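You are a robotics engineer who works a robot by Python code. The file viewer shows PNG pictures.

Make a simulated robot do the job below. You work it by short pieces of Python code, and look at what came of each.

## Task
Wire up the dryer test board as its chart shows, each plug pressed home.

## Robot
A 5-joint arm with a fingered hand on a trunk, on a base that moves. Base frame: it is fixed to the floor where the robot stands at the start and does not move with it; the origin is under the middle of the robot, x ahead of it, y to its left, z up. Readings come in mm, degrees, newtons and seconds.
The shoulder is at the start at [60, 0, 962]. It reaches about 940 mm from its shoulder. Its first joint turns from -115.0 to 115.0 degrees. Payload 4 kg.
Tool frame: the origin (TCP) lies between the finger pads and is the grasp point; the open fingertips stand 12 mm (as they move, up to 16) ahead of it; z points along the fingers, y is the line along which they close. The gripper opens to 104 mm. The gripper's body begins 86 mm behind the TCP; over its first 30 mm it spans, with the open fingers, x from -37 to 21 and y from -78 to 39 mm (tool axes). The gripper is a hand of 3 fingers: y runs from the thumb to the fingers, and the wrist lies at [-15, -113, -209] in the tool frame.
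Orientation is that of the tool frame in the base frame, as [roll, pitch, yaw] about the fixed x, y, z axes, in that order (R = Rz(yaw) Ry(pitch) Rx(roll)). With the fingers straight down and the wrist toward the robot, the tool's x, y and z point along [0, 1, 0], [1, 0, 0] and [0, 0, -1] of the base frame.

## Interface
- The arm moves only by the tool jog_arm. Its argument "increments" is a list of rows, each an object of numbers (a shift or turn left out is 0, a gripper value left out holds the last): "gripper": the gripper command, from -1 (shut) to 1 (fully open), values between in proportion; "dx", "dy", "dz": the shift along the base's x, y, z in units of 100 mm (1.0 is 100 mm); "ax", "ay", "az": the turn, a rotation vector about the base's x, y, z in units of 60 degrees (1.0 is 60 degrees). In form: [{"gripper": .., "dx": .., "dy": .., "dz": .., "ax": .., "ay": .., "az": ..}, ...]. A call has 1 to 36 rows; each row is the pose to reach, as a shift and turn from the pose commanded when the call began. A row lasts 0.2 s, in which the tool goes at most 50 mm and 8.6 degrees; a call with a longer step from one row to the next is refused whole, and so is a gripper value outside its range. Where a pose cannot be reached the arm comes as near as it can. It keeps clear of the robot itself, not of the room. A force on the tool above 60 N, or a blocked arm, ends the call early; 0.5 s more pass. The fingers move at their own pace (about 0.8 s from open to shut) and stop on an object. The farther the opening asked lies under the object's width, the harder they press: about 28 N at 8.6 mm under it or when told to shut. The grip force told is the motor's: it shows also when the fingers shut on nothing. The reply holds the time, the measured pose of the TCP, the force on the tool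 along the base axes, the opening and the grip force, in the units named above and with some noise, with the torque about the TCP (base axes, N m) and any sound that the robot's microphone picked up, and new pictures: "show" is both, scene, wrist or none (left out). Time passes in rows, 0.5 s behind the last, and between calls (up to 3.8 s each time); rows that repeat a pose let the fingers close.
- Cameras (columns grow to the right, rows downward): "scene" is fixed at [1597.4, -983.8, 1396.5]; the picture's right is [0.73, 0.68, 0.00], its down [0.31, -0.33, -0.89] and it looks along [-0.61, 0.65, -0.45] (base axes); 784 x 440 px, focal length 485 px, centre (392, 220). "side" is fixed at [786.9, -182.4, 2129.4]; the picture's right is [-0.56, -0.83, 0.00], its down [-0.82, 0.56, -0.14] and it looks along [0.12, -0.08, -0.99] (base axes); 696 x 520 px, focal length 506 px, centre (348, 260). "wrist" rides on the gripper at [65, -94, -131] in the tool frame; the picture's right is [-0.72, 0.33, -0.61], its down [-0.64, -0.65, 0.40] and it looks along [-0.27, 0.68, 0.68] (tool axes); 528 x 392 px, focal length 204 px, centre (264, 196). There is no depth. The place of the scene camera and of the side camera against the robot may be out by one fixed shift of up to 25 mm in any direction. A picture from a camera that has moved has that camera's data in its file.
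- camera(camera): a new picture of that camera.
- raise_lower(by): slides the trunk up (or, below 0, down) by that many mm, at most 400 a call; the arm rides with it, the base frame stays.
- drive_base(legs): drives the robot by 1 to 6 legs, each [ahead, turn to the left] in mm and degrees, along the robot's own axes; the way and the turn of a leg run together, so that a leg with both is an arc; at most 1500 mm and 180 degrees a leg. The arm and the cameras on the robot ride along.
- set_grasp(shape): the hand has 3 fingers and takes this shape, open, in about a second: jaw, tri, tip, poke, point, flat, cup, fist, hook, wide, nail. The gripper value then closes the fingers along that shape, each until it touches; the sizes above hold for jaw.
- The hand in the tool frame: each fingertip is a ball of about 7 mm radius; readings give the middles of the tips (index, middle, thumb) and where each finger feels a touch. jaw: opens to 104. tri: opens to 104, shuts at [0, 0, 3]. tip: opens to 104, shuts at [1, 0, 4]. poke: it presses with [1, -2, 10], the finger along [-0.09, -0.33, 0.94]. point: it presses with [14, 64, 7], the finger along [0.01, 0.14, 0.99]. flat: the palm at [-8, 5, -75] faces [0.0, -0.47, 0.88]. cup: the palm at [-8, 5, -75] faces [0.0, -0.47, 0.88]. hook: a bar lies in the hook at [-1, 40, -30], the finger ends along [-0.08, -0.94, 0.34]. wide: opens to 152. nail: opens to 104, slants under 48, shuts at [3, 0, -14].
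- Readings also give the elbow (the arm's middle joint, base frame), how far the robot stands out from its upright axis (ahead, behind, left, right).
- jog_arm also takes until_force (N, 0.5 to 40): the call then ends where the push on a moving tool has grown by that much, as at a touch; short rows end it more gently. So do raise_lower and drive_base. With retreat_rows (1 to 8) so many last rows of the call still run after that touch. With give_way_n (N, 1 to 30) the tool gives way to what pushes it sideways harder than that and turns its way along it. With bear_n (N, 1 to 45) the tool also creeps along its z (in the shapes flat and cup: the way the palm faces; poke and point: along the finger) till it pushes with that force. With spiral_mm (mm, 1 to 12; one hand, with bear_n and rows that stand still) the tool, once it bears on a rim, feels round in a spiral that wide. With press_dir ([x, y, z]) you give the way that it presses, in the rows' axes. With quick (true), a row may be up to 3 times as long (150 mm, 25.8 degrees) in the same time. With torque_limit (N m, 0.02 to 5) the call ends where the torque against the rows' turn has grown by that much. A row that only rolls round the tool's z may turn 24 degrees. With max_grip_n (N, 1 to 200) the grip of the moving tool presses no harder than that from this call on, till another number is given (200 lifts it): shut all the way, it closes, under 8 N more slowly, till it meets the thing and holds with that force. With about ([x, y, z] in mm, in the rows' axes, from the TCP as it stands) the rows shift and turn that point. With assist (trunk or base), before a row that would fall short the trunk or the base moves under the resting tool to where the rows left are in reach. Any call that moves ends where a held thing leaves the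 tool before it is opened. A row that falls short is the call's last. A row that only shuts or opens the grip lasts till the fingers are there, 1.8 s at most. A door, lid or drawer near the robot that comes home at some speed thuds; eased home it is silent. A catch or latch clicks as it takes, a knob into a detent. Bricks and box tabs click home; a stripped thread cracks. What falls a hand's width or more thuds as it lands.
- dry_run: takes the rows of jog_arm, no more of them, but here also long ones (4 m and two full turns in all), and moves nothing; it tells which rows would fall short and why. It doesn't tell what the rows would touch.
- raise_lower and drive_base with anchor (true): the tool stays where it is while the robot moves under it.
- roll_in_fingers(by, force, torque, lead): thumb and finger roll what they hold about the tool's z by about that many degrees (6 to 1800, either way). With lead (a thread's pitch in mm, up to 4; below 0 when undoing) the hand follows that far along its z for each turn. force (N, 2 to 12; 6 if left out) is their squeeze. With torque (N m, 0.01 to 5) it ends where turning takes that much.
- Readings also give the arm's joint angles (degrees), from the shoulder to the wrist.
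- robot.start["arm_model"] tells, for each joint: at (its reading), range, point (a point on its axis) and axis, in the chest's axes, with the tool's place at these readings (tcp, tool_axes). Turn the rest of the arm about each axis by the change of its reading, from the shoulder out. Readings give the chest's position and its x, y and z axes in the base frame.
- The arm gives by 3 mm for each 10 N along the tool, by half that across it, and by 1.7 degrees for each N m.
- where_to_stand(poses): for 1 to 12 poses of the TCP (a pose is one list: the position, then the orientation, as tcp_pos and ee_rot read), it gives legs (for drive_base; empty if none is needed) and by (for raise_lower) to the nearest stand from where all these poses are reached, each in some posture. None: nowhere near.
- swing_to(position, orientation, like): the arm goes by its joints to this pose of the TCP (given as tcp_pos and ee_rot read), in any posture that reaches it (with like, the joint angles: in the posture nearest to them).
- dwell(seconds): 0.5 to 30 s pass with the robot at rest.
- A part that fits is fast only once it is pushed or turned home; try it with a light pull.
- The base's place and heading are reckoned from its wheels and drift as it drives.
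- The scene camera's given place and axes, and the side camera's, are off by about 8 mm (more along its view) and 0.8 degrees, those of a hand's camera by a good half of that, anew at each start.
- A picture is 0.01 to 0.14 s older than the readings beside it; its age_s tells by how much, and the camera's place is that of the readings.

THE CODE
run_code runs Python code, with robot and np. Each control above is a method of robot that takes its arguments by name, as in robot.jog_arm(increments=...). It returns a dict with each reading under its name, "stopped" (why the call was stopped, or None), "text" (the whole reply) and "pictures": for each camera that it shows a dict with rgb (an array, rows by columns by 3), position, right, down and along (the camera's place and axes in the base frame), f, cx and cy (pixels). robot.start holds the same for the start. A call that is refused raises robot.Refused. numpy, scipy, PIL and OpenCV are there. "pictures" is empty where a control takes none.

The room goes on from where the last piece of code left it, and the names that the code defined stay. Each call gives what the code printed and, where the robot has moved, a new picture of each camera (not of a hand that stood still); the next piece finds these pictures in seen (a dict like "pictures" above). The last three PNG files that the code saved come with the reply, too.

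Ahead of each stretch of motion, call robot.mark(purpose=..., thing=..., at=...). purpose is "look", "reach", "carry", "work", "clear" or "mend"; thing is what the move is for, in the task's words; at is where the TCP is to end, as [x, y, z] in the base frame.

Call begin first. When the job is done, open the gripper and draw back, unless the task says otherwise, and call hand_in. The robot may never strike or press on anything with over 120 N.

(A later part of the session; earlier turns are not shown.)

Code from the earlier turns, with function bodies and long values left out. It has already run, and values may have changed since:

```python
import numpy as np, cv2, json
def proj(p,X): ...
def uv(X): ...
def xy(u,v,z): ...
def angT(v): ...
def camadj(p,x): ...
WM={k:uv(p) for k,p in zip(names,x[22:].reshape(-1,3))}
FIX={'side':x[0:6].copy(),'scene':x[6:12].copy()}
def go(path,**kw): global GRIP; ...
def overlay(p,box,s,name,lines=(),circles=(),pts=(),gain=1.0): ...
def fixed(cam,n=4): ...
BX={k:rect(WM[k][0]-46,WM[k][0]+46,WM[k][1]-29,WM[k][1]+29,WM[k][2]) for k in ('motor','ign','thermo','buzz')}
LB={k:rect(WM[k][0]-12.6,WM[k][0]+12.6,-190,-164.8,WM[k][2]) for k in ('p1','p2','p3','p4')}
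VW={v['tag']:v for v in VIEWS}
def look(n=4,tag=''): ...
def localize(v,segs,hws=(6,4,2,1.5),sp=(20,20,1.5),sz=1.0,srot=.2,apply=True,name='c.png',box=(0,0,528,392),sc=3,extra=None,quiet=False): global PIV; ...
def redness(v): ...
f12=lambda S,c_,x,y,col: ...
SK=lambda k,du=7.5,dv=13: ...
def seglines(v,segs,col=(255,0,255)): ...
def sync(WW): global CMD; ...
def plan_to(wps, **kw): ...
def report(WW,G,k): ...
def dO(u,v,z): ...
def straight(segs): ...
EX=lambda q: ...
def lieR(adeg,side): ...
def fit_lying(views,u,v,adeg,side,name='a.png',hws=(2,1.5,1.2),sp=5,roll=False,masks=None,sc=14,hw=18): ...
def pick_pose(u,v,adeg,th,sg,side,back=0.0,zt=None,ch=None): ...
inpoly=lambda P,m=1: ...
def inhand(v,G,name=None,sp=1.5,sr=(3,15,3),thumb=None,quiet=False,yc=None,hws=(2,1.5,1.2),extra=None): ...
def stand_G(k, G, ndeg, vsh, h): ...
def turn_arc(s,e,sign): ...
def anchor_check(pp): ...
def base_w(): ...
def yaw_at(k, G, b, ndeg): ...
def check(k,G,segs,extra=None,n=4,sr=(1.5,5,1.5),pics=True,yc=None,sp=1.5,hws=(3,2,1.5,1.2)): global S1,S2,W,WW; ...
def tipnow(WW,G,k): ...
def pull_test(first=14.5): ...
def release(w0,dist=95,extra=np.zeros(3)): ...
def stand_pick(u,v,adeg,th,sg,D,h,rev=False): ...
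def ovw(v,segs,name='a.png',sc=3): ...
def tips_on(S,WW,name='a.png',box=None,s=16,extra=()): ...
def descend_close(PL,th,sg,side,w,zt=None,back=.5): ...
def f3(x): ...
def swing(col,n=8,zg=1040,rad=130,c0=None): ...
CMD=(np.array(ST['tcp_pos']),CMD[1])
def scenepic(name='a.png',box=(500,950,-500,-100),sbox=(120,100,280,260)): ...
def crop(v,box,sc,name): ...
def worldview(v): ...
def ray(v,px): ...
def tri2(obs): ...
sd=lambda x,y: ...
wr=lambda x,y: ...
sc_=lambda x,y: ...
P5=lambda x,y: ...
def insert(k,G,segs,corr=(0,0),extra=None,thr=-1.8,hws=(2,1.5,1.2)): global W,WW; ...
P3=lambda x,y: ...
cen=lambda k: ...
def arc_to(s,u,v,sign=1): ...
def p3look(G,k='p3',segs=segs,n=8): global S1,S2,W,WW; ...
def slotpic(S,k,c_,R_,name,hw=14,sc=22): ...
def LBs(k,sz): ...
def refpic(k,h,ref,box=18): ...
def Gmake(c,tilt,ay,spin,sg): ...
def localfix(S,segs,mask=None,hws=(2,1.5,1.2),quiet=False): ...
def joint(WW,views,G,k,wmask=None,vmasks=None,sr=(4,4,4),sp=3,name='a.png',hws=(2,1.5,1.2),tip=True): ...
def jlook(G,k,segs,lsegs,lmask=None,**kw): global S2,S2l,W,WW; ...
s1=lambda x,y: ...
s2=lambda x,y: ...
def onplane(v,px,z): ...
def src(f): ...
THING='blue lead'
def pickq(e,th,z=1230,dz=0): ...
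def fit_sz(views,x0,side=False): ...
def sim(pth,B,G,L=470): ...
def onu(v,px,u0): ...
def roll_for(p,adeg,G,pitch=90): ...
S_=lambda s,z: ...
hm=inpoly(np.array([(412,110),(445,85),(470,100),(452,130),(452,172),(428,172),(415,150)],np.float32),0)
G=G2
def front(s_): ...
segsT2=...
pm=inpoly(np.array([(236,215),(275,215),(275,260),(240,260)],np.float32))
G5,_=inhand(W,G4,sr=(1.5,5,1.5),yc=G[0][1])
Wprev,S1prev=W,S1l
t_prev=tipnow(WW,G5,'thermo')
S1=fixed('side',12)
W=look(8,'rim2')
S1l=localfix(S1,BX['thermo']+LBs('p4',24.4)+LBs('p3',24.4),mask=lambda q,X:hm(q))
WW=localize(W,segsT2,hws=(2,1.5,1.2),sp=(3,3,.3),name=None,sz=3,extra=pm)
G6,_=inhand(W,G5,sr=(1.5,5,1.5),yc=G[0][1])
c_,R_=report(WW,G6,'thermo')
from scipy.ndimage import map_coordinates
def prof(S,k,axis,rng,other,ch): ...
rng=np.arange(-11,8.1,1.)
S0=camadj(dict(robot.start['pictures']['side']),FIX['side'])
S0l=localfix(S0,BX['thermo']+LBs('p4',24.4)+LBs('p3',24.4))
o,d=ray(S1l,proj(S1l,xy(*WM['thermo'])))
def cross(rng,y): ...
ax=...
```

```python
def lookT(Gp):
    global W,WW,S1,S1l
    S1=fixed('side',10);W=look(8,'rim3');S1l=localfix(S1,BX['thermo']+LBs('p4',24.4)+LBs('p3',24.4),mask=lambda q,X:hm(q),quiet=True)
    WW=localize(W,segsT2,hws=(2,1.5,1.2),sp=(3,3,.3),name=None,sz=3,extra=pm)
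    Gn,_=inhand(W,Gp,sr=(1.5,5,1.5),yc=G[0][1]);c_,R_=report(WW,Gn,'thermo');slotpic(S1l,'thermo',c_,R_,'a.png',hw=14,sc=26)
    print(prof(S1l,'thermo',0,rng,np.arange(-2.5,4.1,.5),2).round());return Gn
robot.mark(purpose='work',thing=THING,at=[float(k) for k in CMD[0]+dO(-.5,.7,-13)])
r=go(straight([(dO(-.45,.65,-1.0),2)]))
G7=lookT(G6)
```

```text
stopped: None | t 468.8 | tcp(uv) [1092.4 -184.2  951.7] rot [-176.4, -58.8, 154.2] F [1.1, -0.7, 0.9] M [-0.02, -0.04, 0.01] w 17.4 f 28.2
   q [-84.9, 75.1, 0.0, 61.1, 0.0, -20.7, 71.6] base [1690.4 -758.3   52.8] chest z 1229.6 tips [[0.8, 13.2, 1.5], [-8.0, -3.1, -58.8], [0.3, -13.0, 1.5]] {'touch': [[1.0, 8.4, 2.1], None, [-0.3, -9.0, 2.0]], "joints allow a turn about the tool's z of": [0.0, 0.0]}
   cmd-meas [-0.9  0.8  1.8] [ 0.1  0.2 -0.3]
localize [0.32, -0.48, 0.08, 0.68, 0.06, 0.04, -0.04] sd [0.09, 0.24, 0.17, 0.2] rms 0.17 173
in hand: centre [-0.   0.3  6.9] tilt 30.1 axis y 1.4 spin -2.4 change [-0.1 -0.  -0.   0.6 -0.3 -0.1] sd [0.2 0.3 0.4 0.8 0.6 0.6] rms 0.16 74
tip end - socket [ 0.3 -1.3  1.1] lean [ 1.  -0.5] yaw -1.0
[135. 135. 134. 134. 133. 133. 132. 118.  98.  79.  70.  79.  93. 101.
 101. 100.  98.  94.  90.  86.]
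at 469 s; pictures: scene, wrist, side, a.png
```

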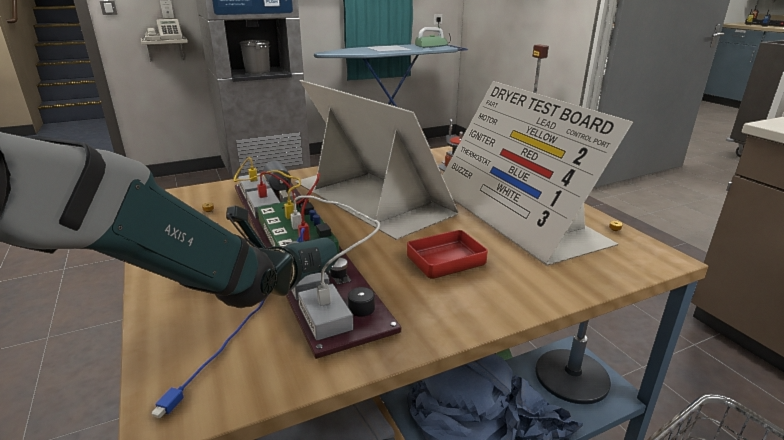

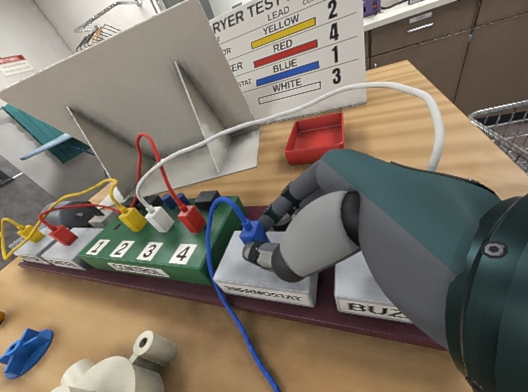

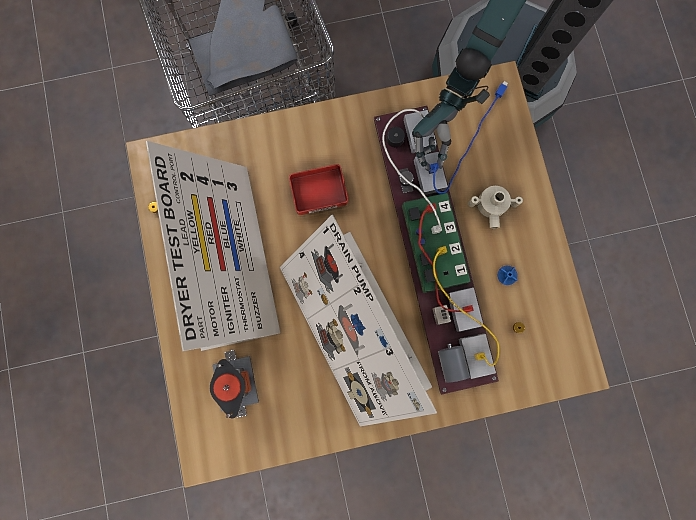

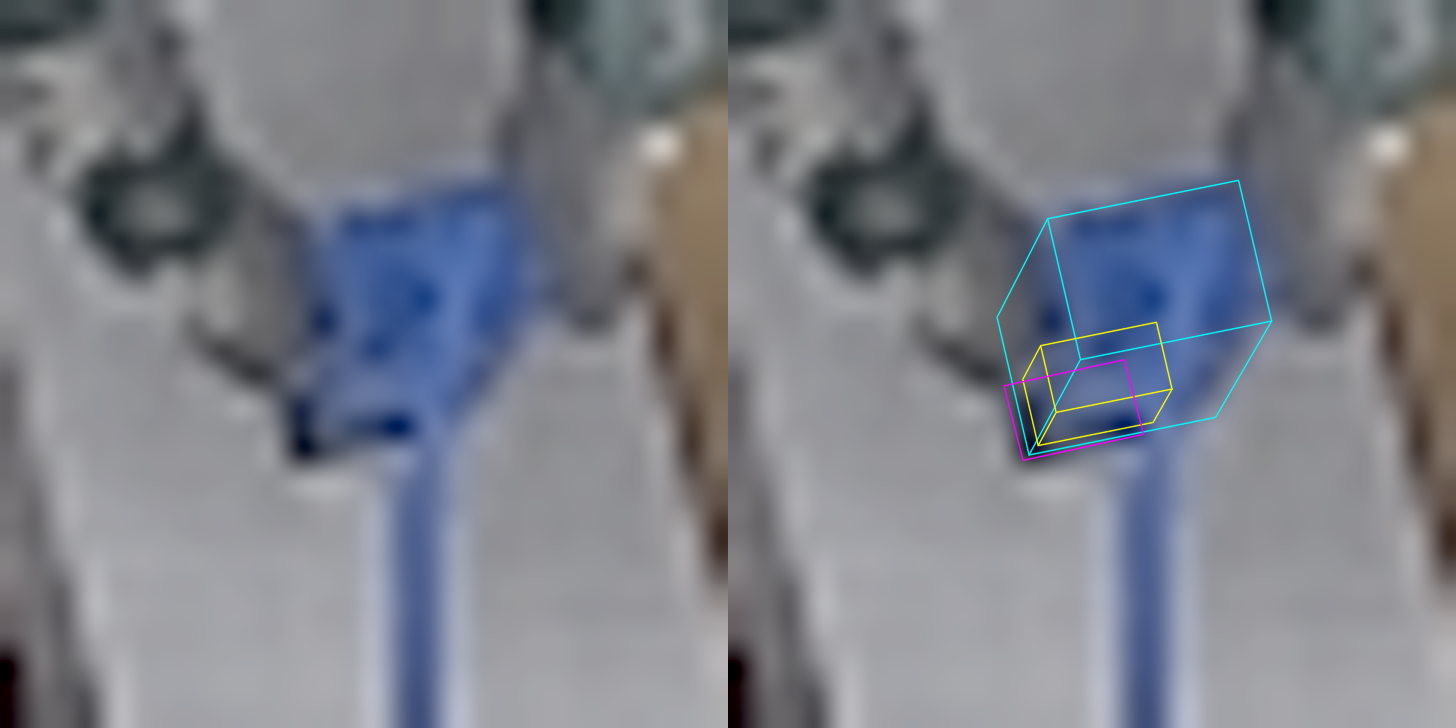

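```python
def prof2(S,k,axis,rng,other,dz):
    out=[]
    for t in rng:
        P=np.array([xy(WM[k][0]+(t if axis==0 else o),WM[k][1]+(o if axis==0 else t),WM[k][2]+dz) for o in other]);q=proj(S,P)-.5
        out.append([map_coordinates(S['rgb'][:,:,c].astype(float),[q[:,1],q[:,0]],order=3).mean() for c in range(3)])
    return np.array(out)
import matplotlib;matplotlib.use('Agg');import matplotlib.pyplot as plt
fig,ax=plt.subplots(2,2,figsize=(15,10))
for j,(nm,S,h) in enumerate((('rim',S1prev,0.),('now',S1l,.6))):
    rg=np.arange(-18,18.1,.25)
    P=prof2(S,'thermo',1,rg,np.arange(-2,4.1,.5),40+h)
    for c,col in enumerate('rgb'): ax[0,j].plot(rg,P[:,c],col)
    ax[0,j].plot(rg,P[:,2]-P[:,0],'k');ax[0,j].grid();ax[0,j].set_title(nm+' v');ax[0,j].set_xticks(np.arange(-18,19,2))
    rg=np.arange(-24,16.1,.25)
    P=prof2(S,'thermo',0,rg,np.arange(-7,-3.9,.5),40+h)
    for c,col in enumerate('rgb'): ax[1,j].plot(rg,P[:,c],col)
    P2=prof2(S,'thermo',0,rg,np.arange(-5,5.1,.5),40+h)
    for c,col in enumerate('rgb'): ax[1,j].plot(rg,P2[:,c],col+'--')
    ax[1,j].grid();ax[1,j].set_title(nm+' u');ax[1,j].set_xticks(np.arange(-24,17,2))
plt.tight_layout();plt.savefig('a.png',dpi=90)
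overlay(WW,(225,205,285,265),18,'b.png',gain=1.6)
```

```text
Traceback (most recent call last):
  File "code179", line 7, in <module>
    import matplotlib;matplotlib.use('Agg');import matplotlib.pyplot as plt
    ^^^^^^^^^^^^^^^^^
ModuleNotFoundError: No module named 'matplotlib'
at 469 s; pictures: none, as the robot has not moved
```

```python
np.set_printoptions(linewidth=250)
for j,(nm,S,h) in enumerate((('rim',S1prev,0.),('now',S1l,.6))):
    rg=np.arange(-15,15.1,1)
    P=prof2(S,'thermo',1,rg,np.arange(-2,4.1,.5),40+h);print(nm,'v');print(rg.astype(int));print(P.T.round().astype(int));b=np.clip(P[:,2]-P[:,0]-15,0,None);print('chroma centroid',(b*rg).sum()/b.sum())
    rg=np.arange(-22,12.1,1)
    P=prof2(S,'thermo',0,rg,np.arange(-4,4.1,.5),40+h);print(nm,'u');print(rg.astype(int));print(P.T.round().astype(int))
overlay(WW,(225,205,285,265),18,'b.png',gain=1.6)
```

```text
rim v
[-15 -14 -13 -12 -11 -10  -9  -8  -7  -6  -5  -4  -3  -2  -1   0   1   2   3   4   5   6   7   8   9  10  11  12  13  14  15]
[[ 70  67  66  63  58  51  45  40  37  36  39  44  46  44  41  37  32  29  31  35  36  37  43  49  49  40  33  37  48  58  65]
 [ 69  67  67  65  62  59  57  57  57  60  65  72  74  72  68  63  57  53  54  59  60  60  64  69  65  51  40  41  51  60  65]
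 [ 73  73  75  77  80  84  91 100 109 118 128 138 142 140 134 128 120 115 116 120 121 120 120 119 107  85  65  58  62  67  70]]
chroma centroid 0.3029437200555229
rim u
[-22 -21 -20 -19 -18 -17 -16 -15 -14 -13 -12 -11 -10  -9  -8  -7  -6  -5  -4  -3  -2  -1   0   1   2   3   4   5   6   7   8   9  10  11  12]
[[107 104 100  98  97  98  97  90  74  59  53  53  53  48  43  41  41  40  38  34  32  34  38  42  42  37  35  45  68  88  95  91  87  89  93]
 [110 107 104 102 103 105 105 100  86  73  69  71  73  71  67  67  68  68  66  62  60  62  66  70  68  60  54  60  78  95  98  92  88  89  93]
 [121 120 119 120 123 128 132 131 123 115 116 123 128 130 130 132 134 136 134 130 128 130 135 137 133 120 107 103 111 117 113 102  94  94  97]]
now v
[-15 -14 -13 -12 -11 -10  -9  -8  -7  -6  -5  -4  -3  -2  -1   0   1   2   3   4   5   6   7   8   9  10  11  12  13  14  15]
[[ 65  61  58  55  50  44  38  36  40  43  43  41  42  42  37  30  26  27  28  30  34  40  43  39  33  33  40  51  59  62  66]
 [ 66  63  62  60  59  57  55  57  64  69  69  69  70  69  63  55  51  51  52  54  57  62  62  55  46  41  45  54  60  62  65]
 [ 71  72  75  81  87  95 102 112 124 133 135 134 135 133 126 117 112 111 112 113 116 117 112  97  79  66  62  64  66  66  68]]
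chroma centroid -0.8486512102272141
now u
[-22 -21 -20 -19 -18 -17 -16 -15 -14 -13 -12 -11 -10  -9  -8  -7  -6  -5  -4  -3  -2  -1   0   1   2   3   4   5   6   7   8   9  10  11  12]
[[102 100  98  97  96  95  91  81  68  57  51  49  49  48  45  42  39  36  32  29  29  32  34  36  37  35  30  31  45  67  84  90  88  87  89]
 [107 105 104 104 104 104 101  93  82  72  68  68  69  70  68  66  64  61  58  55  56  58  60  62  63  59  51  48  59  77  91  94  90  88  89]
 [125 124 125 127 129 132 133 129 121 116 117 120 124 127 127 127 126 124 120 118 119 122 125 127 126 119 107  97  98 107 112 107  98  93  93]]
at 469 s; pictures: b.png
```

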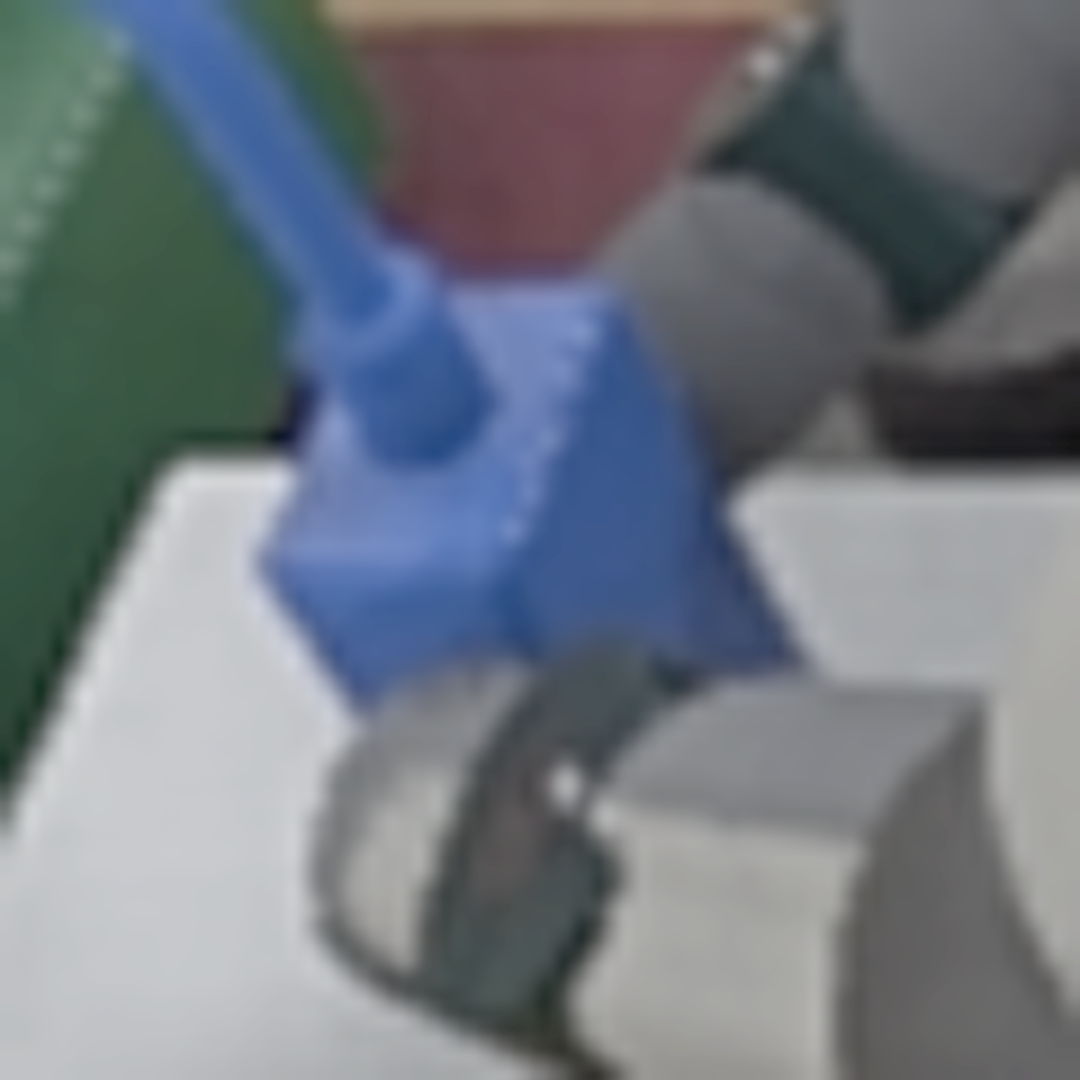

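```python
r=go(straight([(dO(-.85,.85,0.1),2)]))
G8=lookT(G7)
P=prof2(S1l,'thermo',1,np.arange(-15,15.1,1),np.arange(-2,4.1,.5),40.6);b=np.clip(P[:,2]-P[:,0]-15,0,None);print('chroma centroid',(b*np.arange(-15,15.1,1)).sum()/b.sum())
print(prof2(S1l,'thermo',0,np.arange(2,10.1,1),np.arange(-4,4.1,.5),40.6)[:,0])
```

```text
stopped: None | t 469.3 | tcp(uv) [1091.6 -182.7  950.6] rot [-176.4, -58.8, 154.2] F [-0.4, -0.3, 0.3] M [0.0, 0.01, -0.01] w 17.4 f 28.0
   q [-84.9, 75.4, 0.0, 60.5, 0.0, -20.4, 71.6] base [1690.3 -758.3   52.8] chest z 1229.6 tips [[0.8, 13.2, 1.5], [-8.0, -3.1, -58.8], [0.3, -13.0, 1.5]] {'touch': [[1.3, 8.3, 2.5], None, [0.3, -9.1, 1.1]], "joints allow a turn about the tool's z of": [0.0, 0.0]}
   cmd-meas [-1.   0.1  3. ] [ 0.1  0.2 -0.3]
localize [-1.4, 0.02, -0.0, 1.04, 0.02, 0.03, 0.0] sd [0.09, 0.24, 0.17, 0.2] rms 0.18 177
in hand: centre [0.1 0.2 6.8] tilt 30.7 axis y 1.4 spin -2.1 change [ 0.1 -0.1 -0.1 -0.3  0.7  0.2] sd [0.2 0.3 0.4 0.8 0.7 0.6] rms 0.18 74
tip end - socket [-0.7  0.   0.8] lean [ 0.3 -0.5] yaw -1.3
[129. 130. 132. 134. 134. 135. 133. 120. 104.  94.  93. 101. 108. 113. 113. 112. 109. 106. 101.  98.]
chroma centroid 0.7967773238858674
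[33.3 30.  31.3 44.7 68.1 87.8 93.2 88.9 85.8]
at 469 s; pictures: scene, wrist, side, a.png
```

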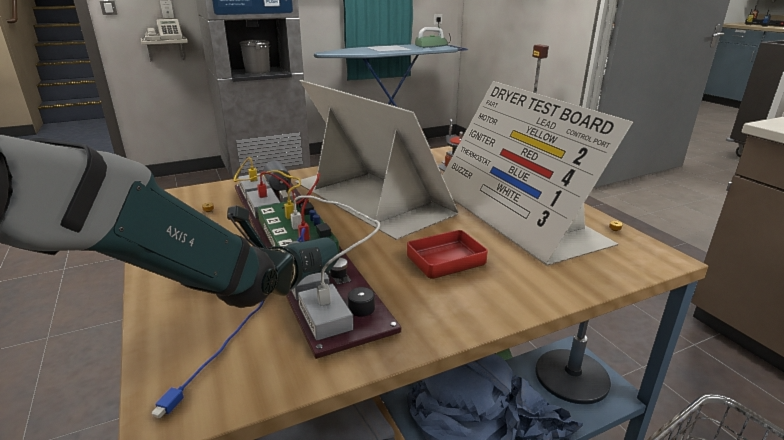

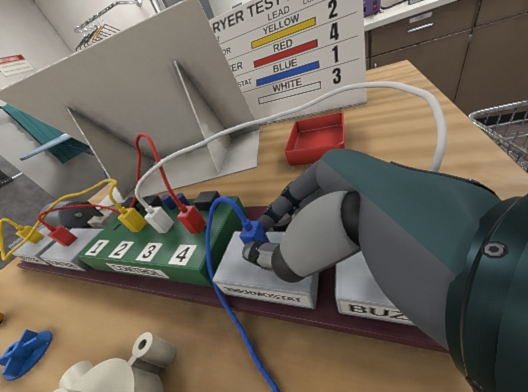

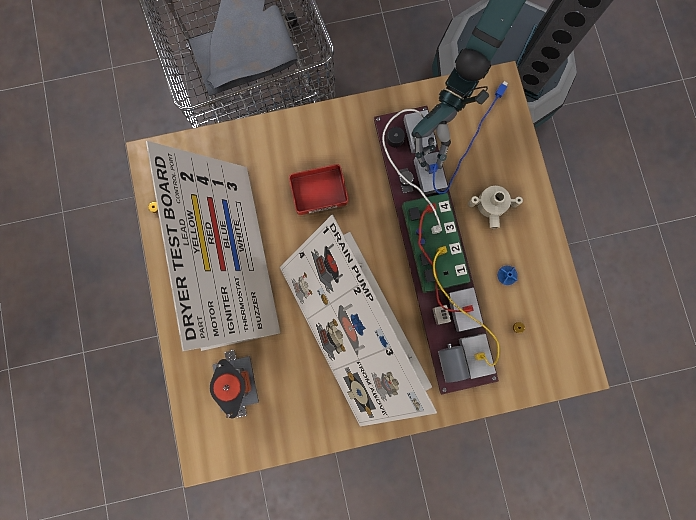

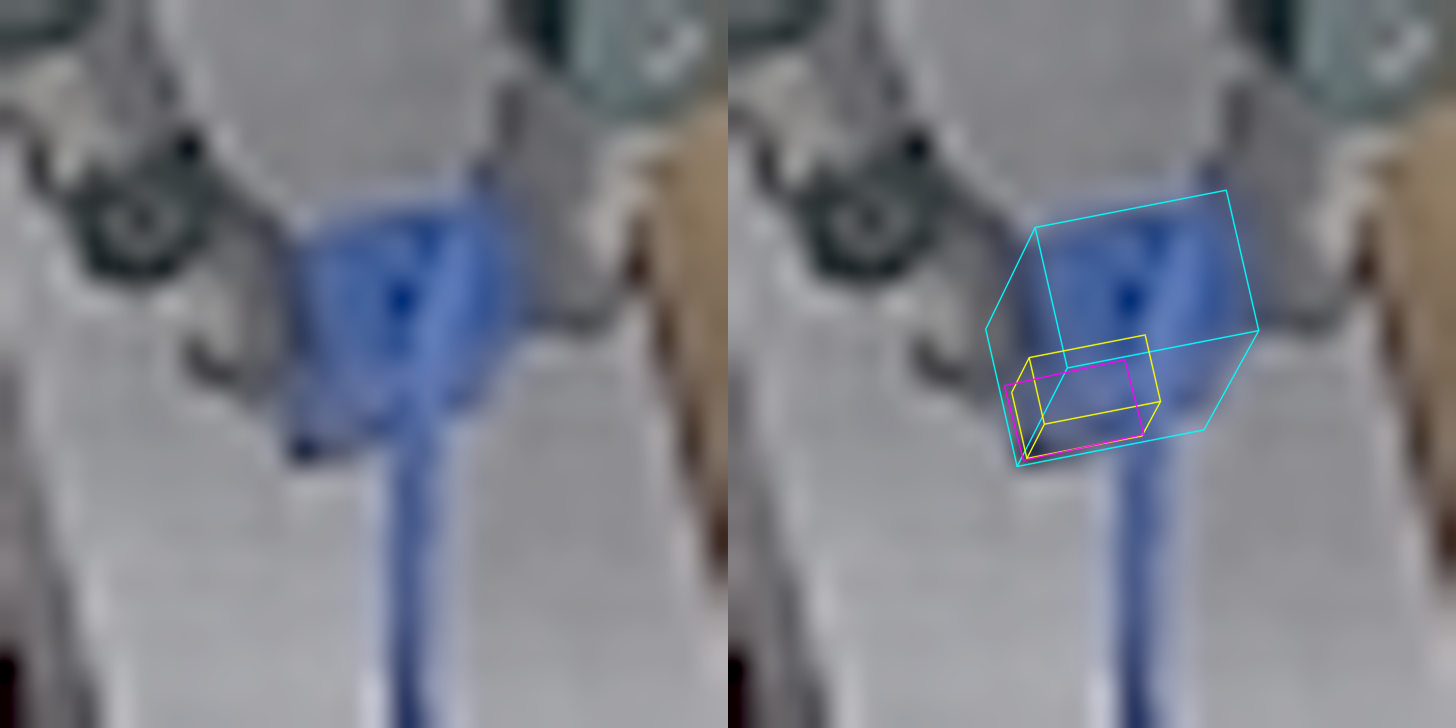

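```python
S1=fixed('side',20);S1l=localfix(S1,BX['thermo']+LBs('p4',24.4)+LBs('p3',24.4),mask=lambda q,X:hm(q),quiet=True)
q=proj(S1l,xy(*WM['thermo']));print(q,proj(S1l,np.array([xy(WM['thermo'][0]+a,WM['thermo'][1]+b,WM['thermo'][2]) for a,b in ((-3.65,6),(-3.65,-6),(3.9,6))])))
x0,y0=int(q[0])-6,int(q[1])-9
print(np.arange(x0,x0+17))
for c in (2,0):
    for y in range(y0,y0+15): print(y,S1l['rgb'][y,x0:x0+17,c])
    print()
```

```text
[431.3 171.8] [[429.3 173.7]
 [434.1 172.7]
 [428.5 170.8]]
[425 426 427 428 429 430 431 432 433 434 435 436 437 438 439 440 441]
162 [ 33  72 109  94  97 101  97  97  92  94 109  60  67  72  74  75 110]
163 [ 34  38  72 107 102 109 111 118 122 121 122  84  76  66  71  79 118]
164 [ 36  48  46  55 121 114 112 105  95  96 116 110  86  72  71 103 127]
165 [ 31  62  66  48  78 105 109 118 125 106 144 120 102  78  69  87 120]
166 [ 84  75  68  58  73 118 125 121 118 131 153 121 101  78  72  75  81]
167 [108 100  67  61  65 114 121 121  85 138 153 115 102  75  67  76  64]
168 [101 107  71  69  56 105 122 120 111 154 140 113 100  69  59  47  75]
169 [ 45  86  67  68  60  95 122 118 116 152 136 115 110 127 117 101 117]
170 [ 64  38  57  60  86  99 123 127 137 148 129 108 122 109 105 107 106]
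171 [123 117  75  85  86 108 113 128 119 141 106 106 117 109 110 112 113]
172 [119 122 126 107  79 101  99  90 115 130 146 130 114 104 106 107 108]
173 [120 122 121 124  44  68  90 128 120 117 143 123 113 107 112 112 111]
174 [123 123 120 120 132 137 137 152 103 126 140 117 111 110 111 113 111]
175 [126 128 126 120 135 130 131 158 105 121 138 121 111 111 111 113 113]
176 [126 127 123 119 128 127 133 147 106 119 140 116 111 113 111 114 111]

162 [ 26  67 105  90  92  96  91  89  83  82  92  42  56  66  70  73 112]
163 [ 26  31  67 102  94  95  92  94  94  86  78  42  51  56  67  78 123]
164 [ 29  41  40  47 101  78  64  49  34  28  40  42  44  55  66 102 133]
165 [ 25  56  60  35  45  46  34  36  41  16  50  36  47  55  62  86 125]
166 [80 72 63 43 33 47 38 31 28 35 53 30 39 50 64 73 83]
167 [107  99  64  48  28  45  33  32   0  41  53  25  39  45  58  72  64]
168 [100 107  69  59  23  41  38  33  20  57  44  30  43  41  49  42  72]
169 [ 44  85  64  57  28  35  44  35  26  57  48  47  66 107 110  96 114]
170 [ 61  34  51  45  50  41  54  51  52  58  54  56  94  97  99 103 102]
171 [117 112  68  65  47  54  53  60  37  58  44  70 101 102 105 107 109]
172 [113 116 118  90  46  58  53  33  40  56 100 110 105  99 102 103 104]
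173 [114 116 114 112  24  45  64  86  54  52 107 111 108 103 108 107 107]
174 [117 117 114 112 123 127 123 118  40  66 109 107 107 106 107 108 107]
175 [120 122 120 114 129 124 119 124  43  62 109 112 107 107 107 108 108]
176 [120 121 117 113 122 121 120 110  43  62 113 108 107 108 107 110 106]
at 469 s; pictures: none, as the robot has not moved
```

```python
r=go(straight([(dO(-.85,-.4,0.25),2)]))
G9=lookT(G8)
def ovh():
    P=prof2(S1l,'thermo',1,np.arange(-15,15.1,1),np.arange(-2,4.1,.5),40.6);b=np.clip(P[:,2]-P[:,0]-15,0,None);print('chroma centroid',(b*np.arange(-15,15.1,1)).sum()/b.sum())
    print(prof2(S1l,'thermo',0,np.arange(2,10.1,1),np.arange(-4,4.1,.5),40.6)[:,0]);print(S1l['rgb'][170:176,427:438,2])
ovh()
```

```text
stopped: None | t 469.7 | tcp(uv) [1090.3 -183.5  951.3] rot [-176.4, -59.0, 154.1] F [-0.2, 0.2, -0.8] M [0.04, 0.0, 0.0] w 17.4 f 28.2
   q [-85.0, 75.5, 0.0, 60.2, 0.0, -20.2, 71.6] base [1690.3 -758.3   52.8] chest z 1229.6 tips [[0.8, 13.2, 1.5], [-8.0, -3.1, -58.8], [0.3, -13.0, 1.5]] {'touch': [[1.5, 9.0, 1.9], None, [-0.6, -9.8, 1.1]], "joints allow a turn about the tool's z of": [0.0, 0.0]}
   cmd-meas [-0.5  0.5  2.6] [ 0.1 -0.  -0.1]
localize [0.37, 0.92, 0.04, 1.2, 0.01, 0.06, -0.02] sd [0.09, 0.24, 0.17, 0.19] rms 0.17 177
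in hand: centre [0.  0.3 6.9] tilt 30.2 axis y 1.4 spin -2.3 change [-0.1  0.1  0.1  0.1 -0.5 -0.2] sd [0.2 0.3 0.4 0.8 0.7 0.7] rms 0.19 74
tip end - socket [-2.1 -0.2  1.4] lean [ 0.8 -0.5] yaw -1.0
[130. 130. 130. 129. 126. 124. 123. 115. 104.  98.  98. 103. 108. 110. 110. 109. 105. 101.  97.  95.]
chroma centroid 0.5314426018878733
[34.2 34.4 44.7 64.8 84.9 95.4 95.2 91.6 90.8]
[[ 60  66  75  87 128 130 129 140 132 102 107]
 [ 30  60  78  93 123 122 121 141 112  99 123]
 [126 108  61 100 102 100 113 135 125 136 112]
 [115 118  41  79  97 112 133 126 138 128 112]
 [116 113 127 133 128 122 109 119 134 118 106]
 [122 113 128 126 126 145 116 117 140 118 109]]
at 470 s; pictures: scene, wrist, side, a.png
```

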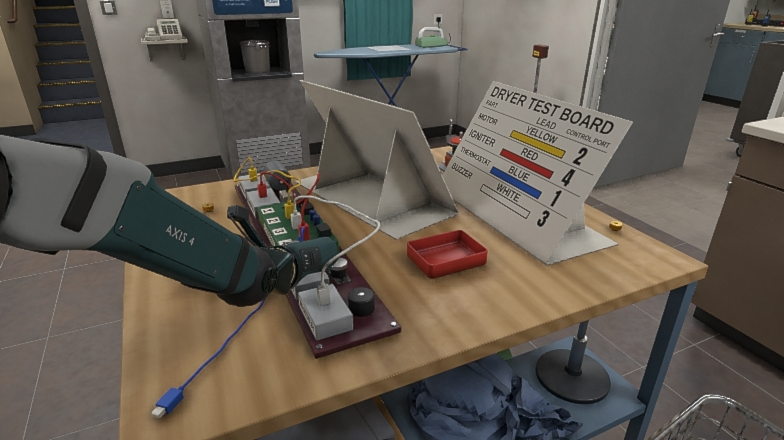

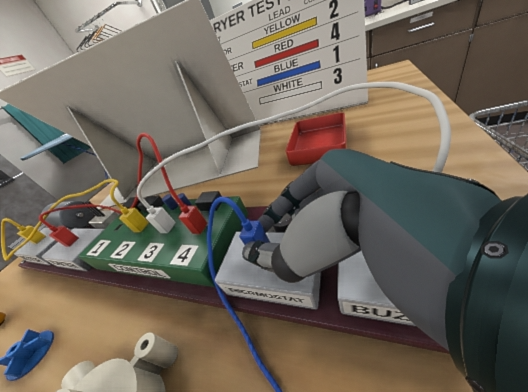

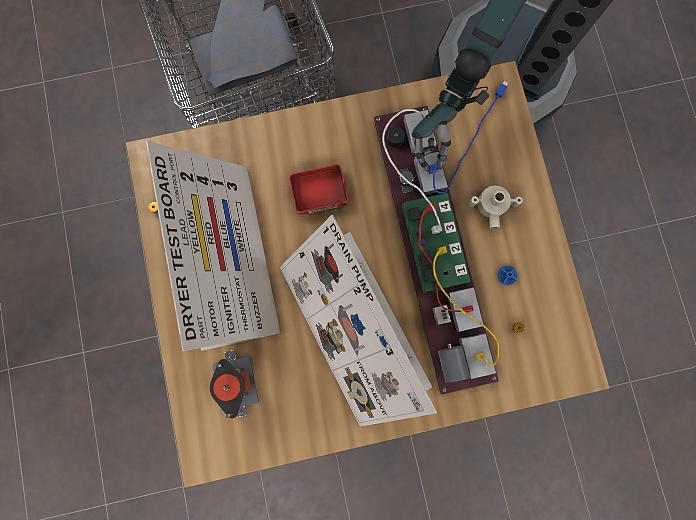

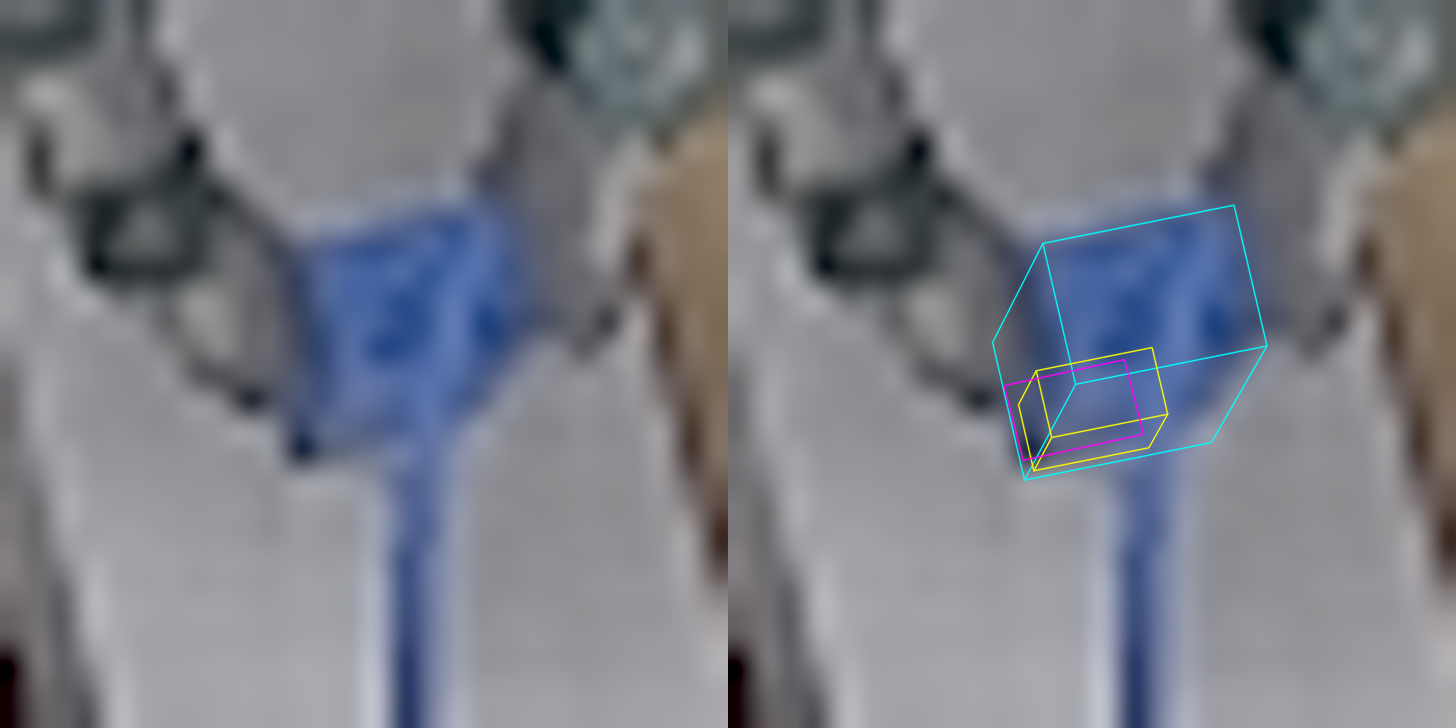

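```python
r=go(straight([(dO(.15,1.15,0),2)]))
G10=lookT(G9);ovh()
```

```text
stopped: None | t 470.1 | tcp(uv) [1088.8 -182.3  952.3] rot [-176.4, -59.0, 154.1] F [0.5, -0.1, -0.1] M [-0.03, 0.01, 0.03] w 17.4 f 27.6
   q [-84.9, 75.7, 0.0, 59.9, 0.0, -20.1, 71.6] base [1690.3 -758.3   52.7] chest z 1229.6 tips [[0.8, 13.2, 1.5], [-8.0, -3.1, -58.8], [0.3, -13.0, 1.5]] {'touch': [[1.1, 9.7, 2.0], None, [0.4, -9.1, 2.3]], "joints allow a turn about the tool's z of": [0.0, 0.0]}
   cmd-meas [1.2 0.4 1.6] [ 0.1 -0.  -0.2]
localize [0.28, -0.93, -0.03, 1.08, 0.01, 0.04, 0.01] sd [0.08, 0.23, 0.17, 0.19] rms 0.17 179
in hand: centre [0.1 0.3 6.8] tilt 30.5 axis y 1.8 spin -2.1 change [ 0.1 -0.  -0.  -0.4  0.3 -0.2] sd [0.2 0.3 0.4 0.8 0.7 0.7] rms 0.20 74
tip end - socket [-2.3  1.   1.2] lean [ 0.5 -0.1] yaw -1.3
[129. 128. 128. 128. 132. 136. 135. 124. 112. 105. 104. 107. 112. 115. 113. 110. 108. 107. 106. 104.]
chroma centroid 0.8059024554278701
[36.9 44.5 63.6 83.7 93.8 93.7 90.7 90.1 91.4]
[[ 68  67  70 101 118 126 133 153 131 119 119]
 [ 44  79  90 101 124 127 124 145 117  97 126]
 [106 106  86  98 106 109 122 133 109 120 108]
 [110 116  69  87 101 129 115 136 146 126 107]
 [116 114 129 147 140 146 112 124 135 114 101]
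 [117 111 128 133 128 139 110 113 127 118 108]]
at 470 s; pictures: scene, wrist, side, a.png
```

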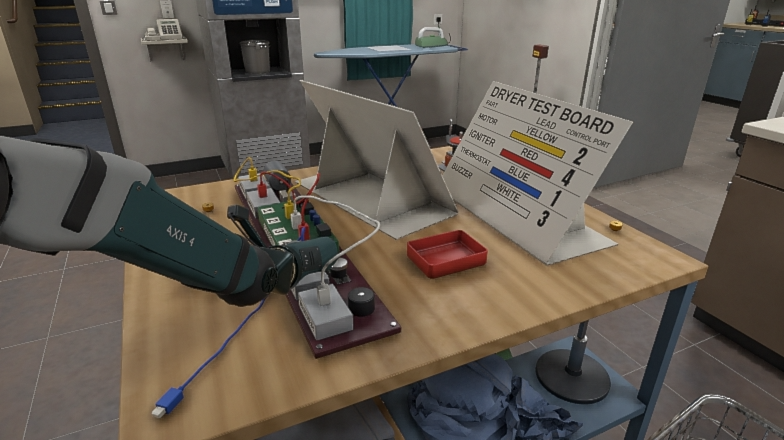

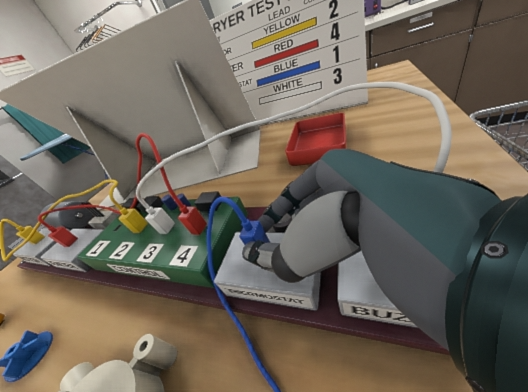

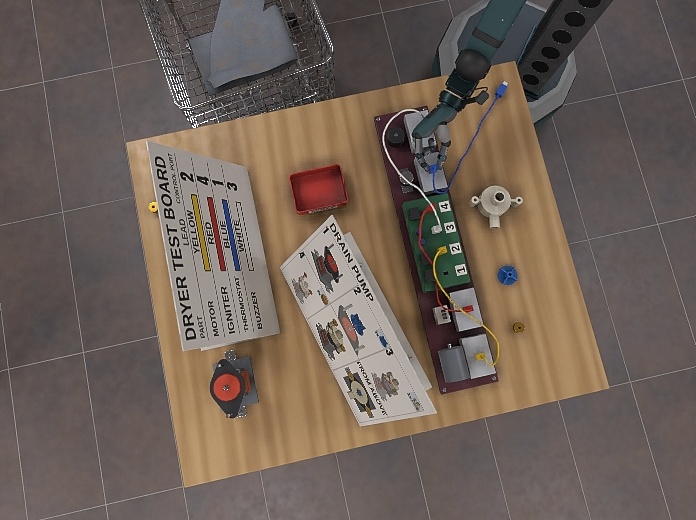

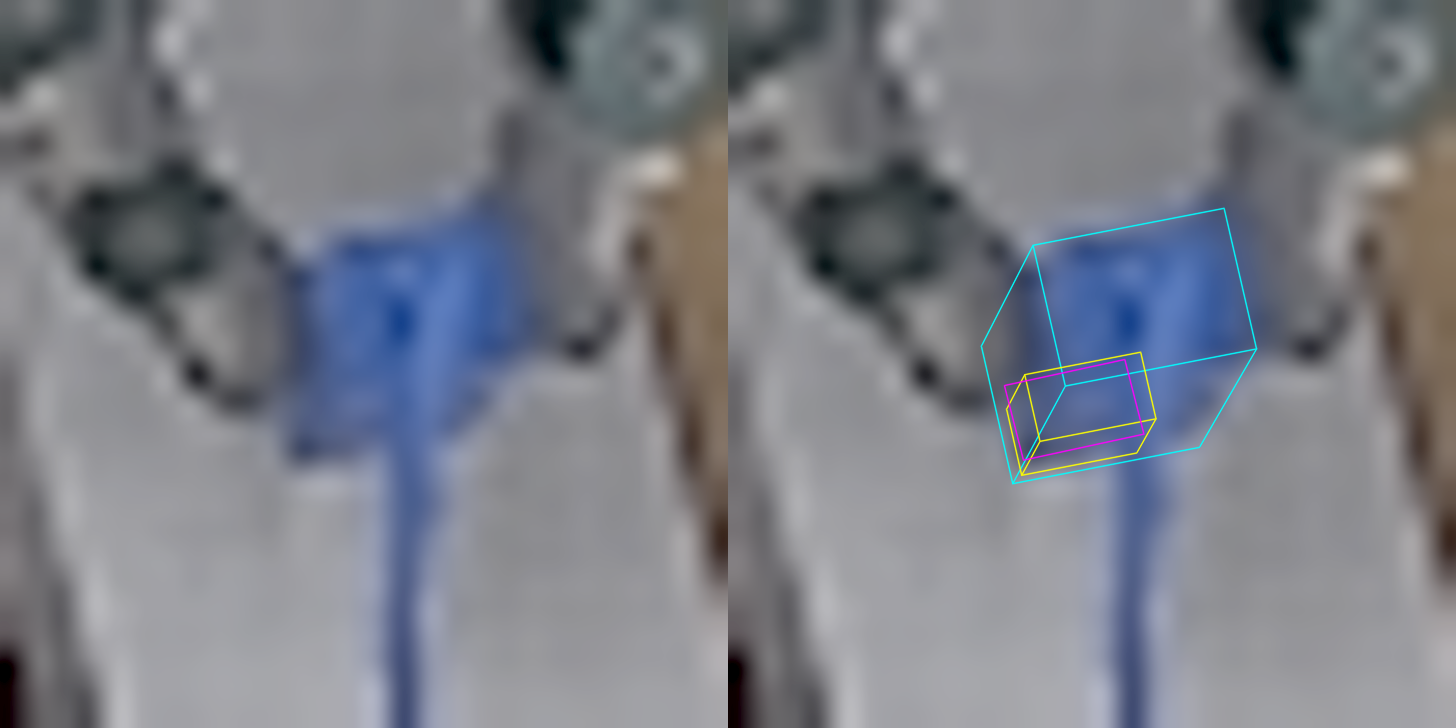

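```python
r=go(straight([(dO(0,0,-12),1.2)]),until_force=6)
W=look(3,'in');WW=localize(W,segsT2,hws=(2,1.5,1.2),sp=(3,3,.3),name=None,sz=3,extra=pm);G11,_=inhand(W,G10,sr=(1.5,5,1.5),yc=G[0][1]);report(WW,G11,'thermo')
t=tipnow(WW,G11,'thermo')
if t[2]<-1.8:
    r=go(straight([(dO(0,0,-(t[2]+10+11)),1.5)]),until_force=24);print('heard',r.get('heard'))
    W=look(3,'in2');WW=localize(W,segsT2,hws=(2,1.5,1.2),sp=(3,3,.3),name=None,sz=3,extra=pm);G12,_=inhand(W,G11,sr=(1.5,5,1.5),yc=G[0][1],name='a.png');report(WW,G12,'thermo')
```

```text
stopped: stopped in row 10: the force on the tool changed by as much as was asked; the commanded pose now lies on the row's line, as far along as the tool got | t 472.5 | tcp(uv) [1089.8 -182.3  945.9] rot [-176.4, -59.0, 154.1] F [0.6, 0.7, 1.6] M [-0.02, 0.01, 0.01] w 17.4 f 27.9
   q [-84.9, 76.5, 0.0, 59.3, 0.0, -20.2, 71.6] base [1690.5 -758.5   52.8] chest z 1229.5 tips [[0.8, 13.2, 1.5], [-8.0, -3.1, -58.8], [0.3, -13.0, 1.5]] {'touch': [[0.9, 9.7, 1.9], None, [0.1, -9.5, 2.3]], "joints allow a turn about the tool's z of": [0.0, 0.0], 'stopped in row 10': "the force on the tool changed by as much as was asked; the commanded pose now lies on the row's line, as far along as the tool got"}
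   cmd-meas [ 0.1  0.4 -4. ] [ 0.1 -0.  -0.2]
localize [0.84, 0.57, 0.05, 1.34, 0.07, 0.03, -0.02] sd [0.09, 0.23, 0.17, 0.19] rms 0.18 180
in hand: centre [0.1 0.3 6.9] tilt 30.8 axis y 2.5 spin -2.5 change [-0.   0.   0.  -0.   0.3 -0.9] sd [0.2 0.3 0.4 0.8 0.6 0.7] rms 0.15 74
tip end - socket [-1.8  1.9 -4.1] lean [0.2 0.7] yaw -0.9
stopped: None | t 475.1 | tcp(uv) [1090.7 -181.4  940.8] rot [-177.2, -59.6, 154.6] F [3.0, -2.5, 15.3] M [0.01, 0.02, 0.01] w 17.5 f 27.7
   q [-84.9, 78.1, 0.0, 57.9, 0.0, -21.0, 71.6] base [1691.8 -759.7   52.8] chest z 1229.4 tips [[1.0, 11.9, 1.5], [-8.0, -3.1, -58.8], [1.1, -14.5, 2.2]] {'touch': [[0.5, 9.6, 2.1], None, [0.9, -9.6, 2.7]], "joints allow a turn about the tool's z of": [0.0, 0.0], 'heard': 'snap'}
   cmd-meas [ -0.8  -0.9 -11.8] [-0.5 -0.6  0.2]
heard snap
localize [-0.7, -0.02, 0.04, 0.93, 0.05, 0.02, -0.02] sd [0.11, 0.23, 0.17, 0.19] rms 0.18 176
in hand: centre [1.2 0.3 6.4] tilt 31.7 axis y 2.7 spin -2.5 change [ 1.1  0.  -0.5 -0.1  0.8 -0.1] sd [0.2 0.3 0.4 0.8 0.7 0.7] rms 0.15 75
tip end - socket [-2.   2.1 -9.8] lean [-1.1  1.3] yaw -1.0
at 475 s; pictures: scene, wrist, side, a.png
```

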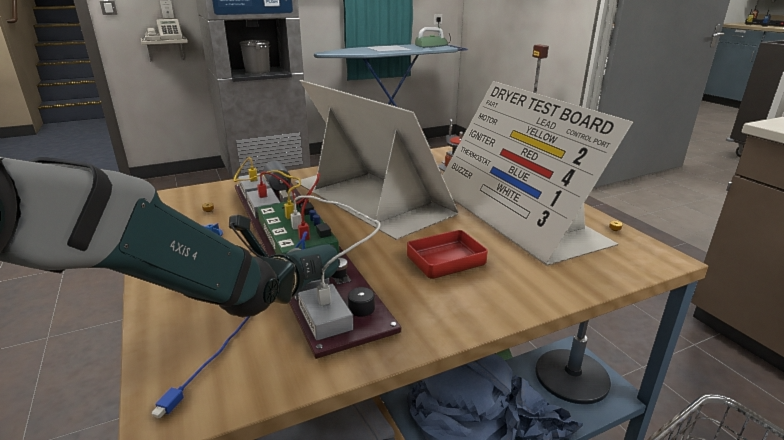

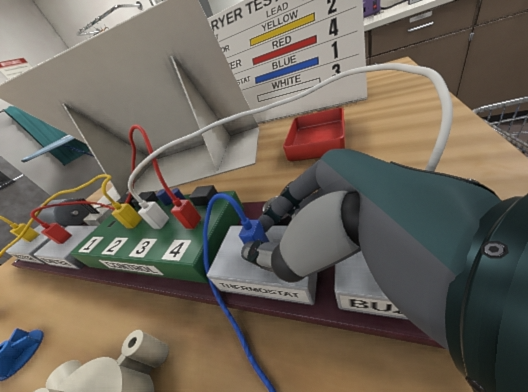

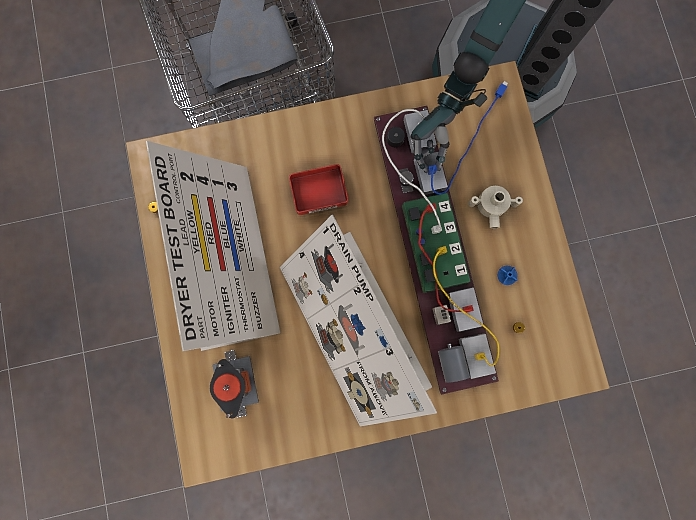

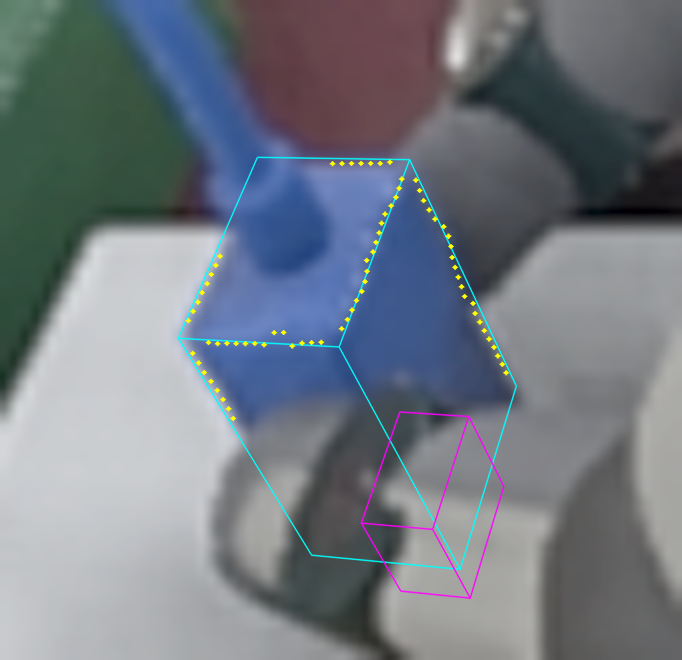

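```python
robot.mark(purpose='work',thing=THING,at=[float(k) for k in CMD[0]+dO(0,0,15.5)])
f=pull_test(15.5);print('pull',f)
W=look(3,'pull');WW=localize(W,segsT2,hws=(2,1.5,1.2),sp=(3,3,.3),name=None,sz=3,extra=pm);G13,_=inhand(W,G12,sr=(1.5,5,1.5),yc=G[0][1]);report(WW,G13,'thermo')
S1=fixed('side',8);S2=fixed('scene',8)
X,er=tri2([(S1,(501.5,91)),(S2,(169,402))]);print(uv(X),er)
X2,er=tri2([(S1,(505.5,83)),(S2,(158,413))]);print(uv(X2),er,angT(X2-X))
x,c_,R_=fit_lying([S1,S2],*uv(X)[:2],angT(X2-X),False,name='a.png',hw=24,sc=10)
```

```text
stopped: None | t 476.8 | tcp(uv) [1090.2 -182.4  941.9] rot [-176.3, -58.8, 154.0] F [0.1, -0.4, -5.6] M [-0.04, 0.02, -0.02] w 16.4 f 27.3
   q [-84.9, 76.7, 0.0, 59.4, 0.0, -20.4, 71.7] base [1689.7 -757.4   52.8] chest z 1229.4 tips [[1.0, 11.9, 1.5], [-8.0, -3.1, -58.8], [-1.5, -14.3, 2.8]] {'mean force': [-0.69, -0.73, -4.15], 'touch': [[-0.1, 9.0, 2.5], None, [-3.2, -8.7, 2.1]], "joints allow a turn about the tool's z of": [0.0, 0.0]}
   cmd-meas [-0.4  0.1  2.6] [0.1 0.2 0. ]
pull -4.15
localize [-0.56, -0.25, -0.08, 1.91, 0.04, -0.05, 0.03] sd [0.1, 0.23, 0.17, 0.19] rms 0.19 176
in hand: centre [2.9 0.4 5.1] tilt 30.1 axis y 1.7 spin -3.2 change [ 1.7  0.1 -1.3  1.1 -1.7  0.5] sd [0.5 0.3 0.5 1.  1.1 0.9] rms 0.25 49
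tip end - socket [-1.4  0.6 -4.8] lean [ 1.  -0.4] yaw -0.2
[1312.7 -404.7  886.1] [0.05949617525226344, 0.12048809986358289]
[1329.9 -418.1  890. ] [0.27005899204601636, 0.5664641954048317] -38.07800384731032
lying [1313.2 -403.   -43.4    1.    -0.3    0.2] sd [0.2 0.1 0.6 0.2 0.4 0.4] rms 0.19 140
at 477 s; pictures: scene, wrist, side, a.png
```

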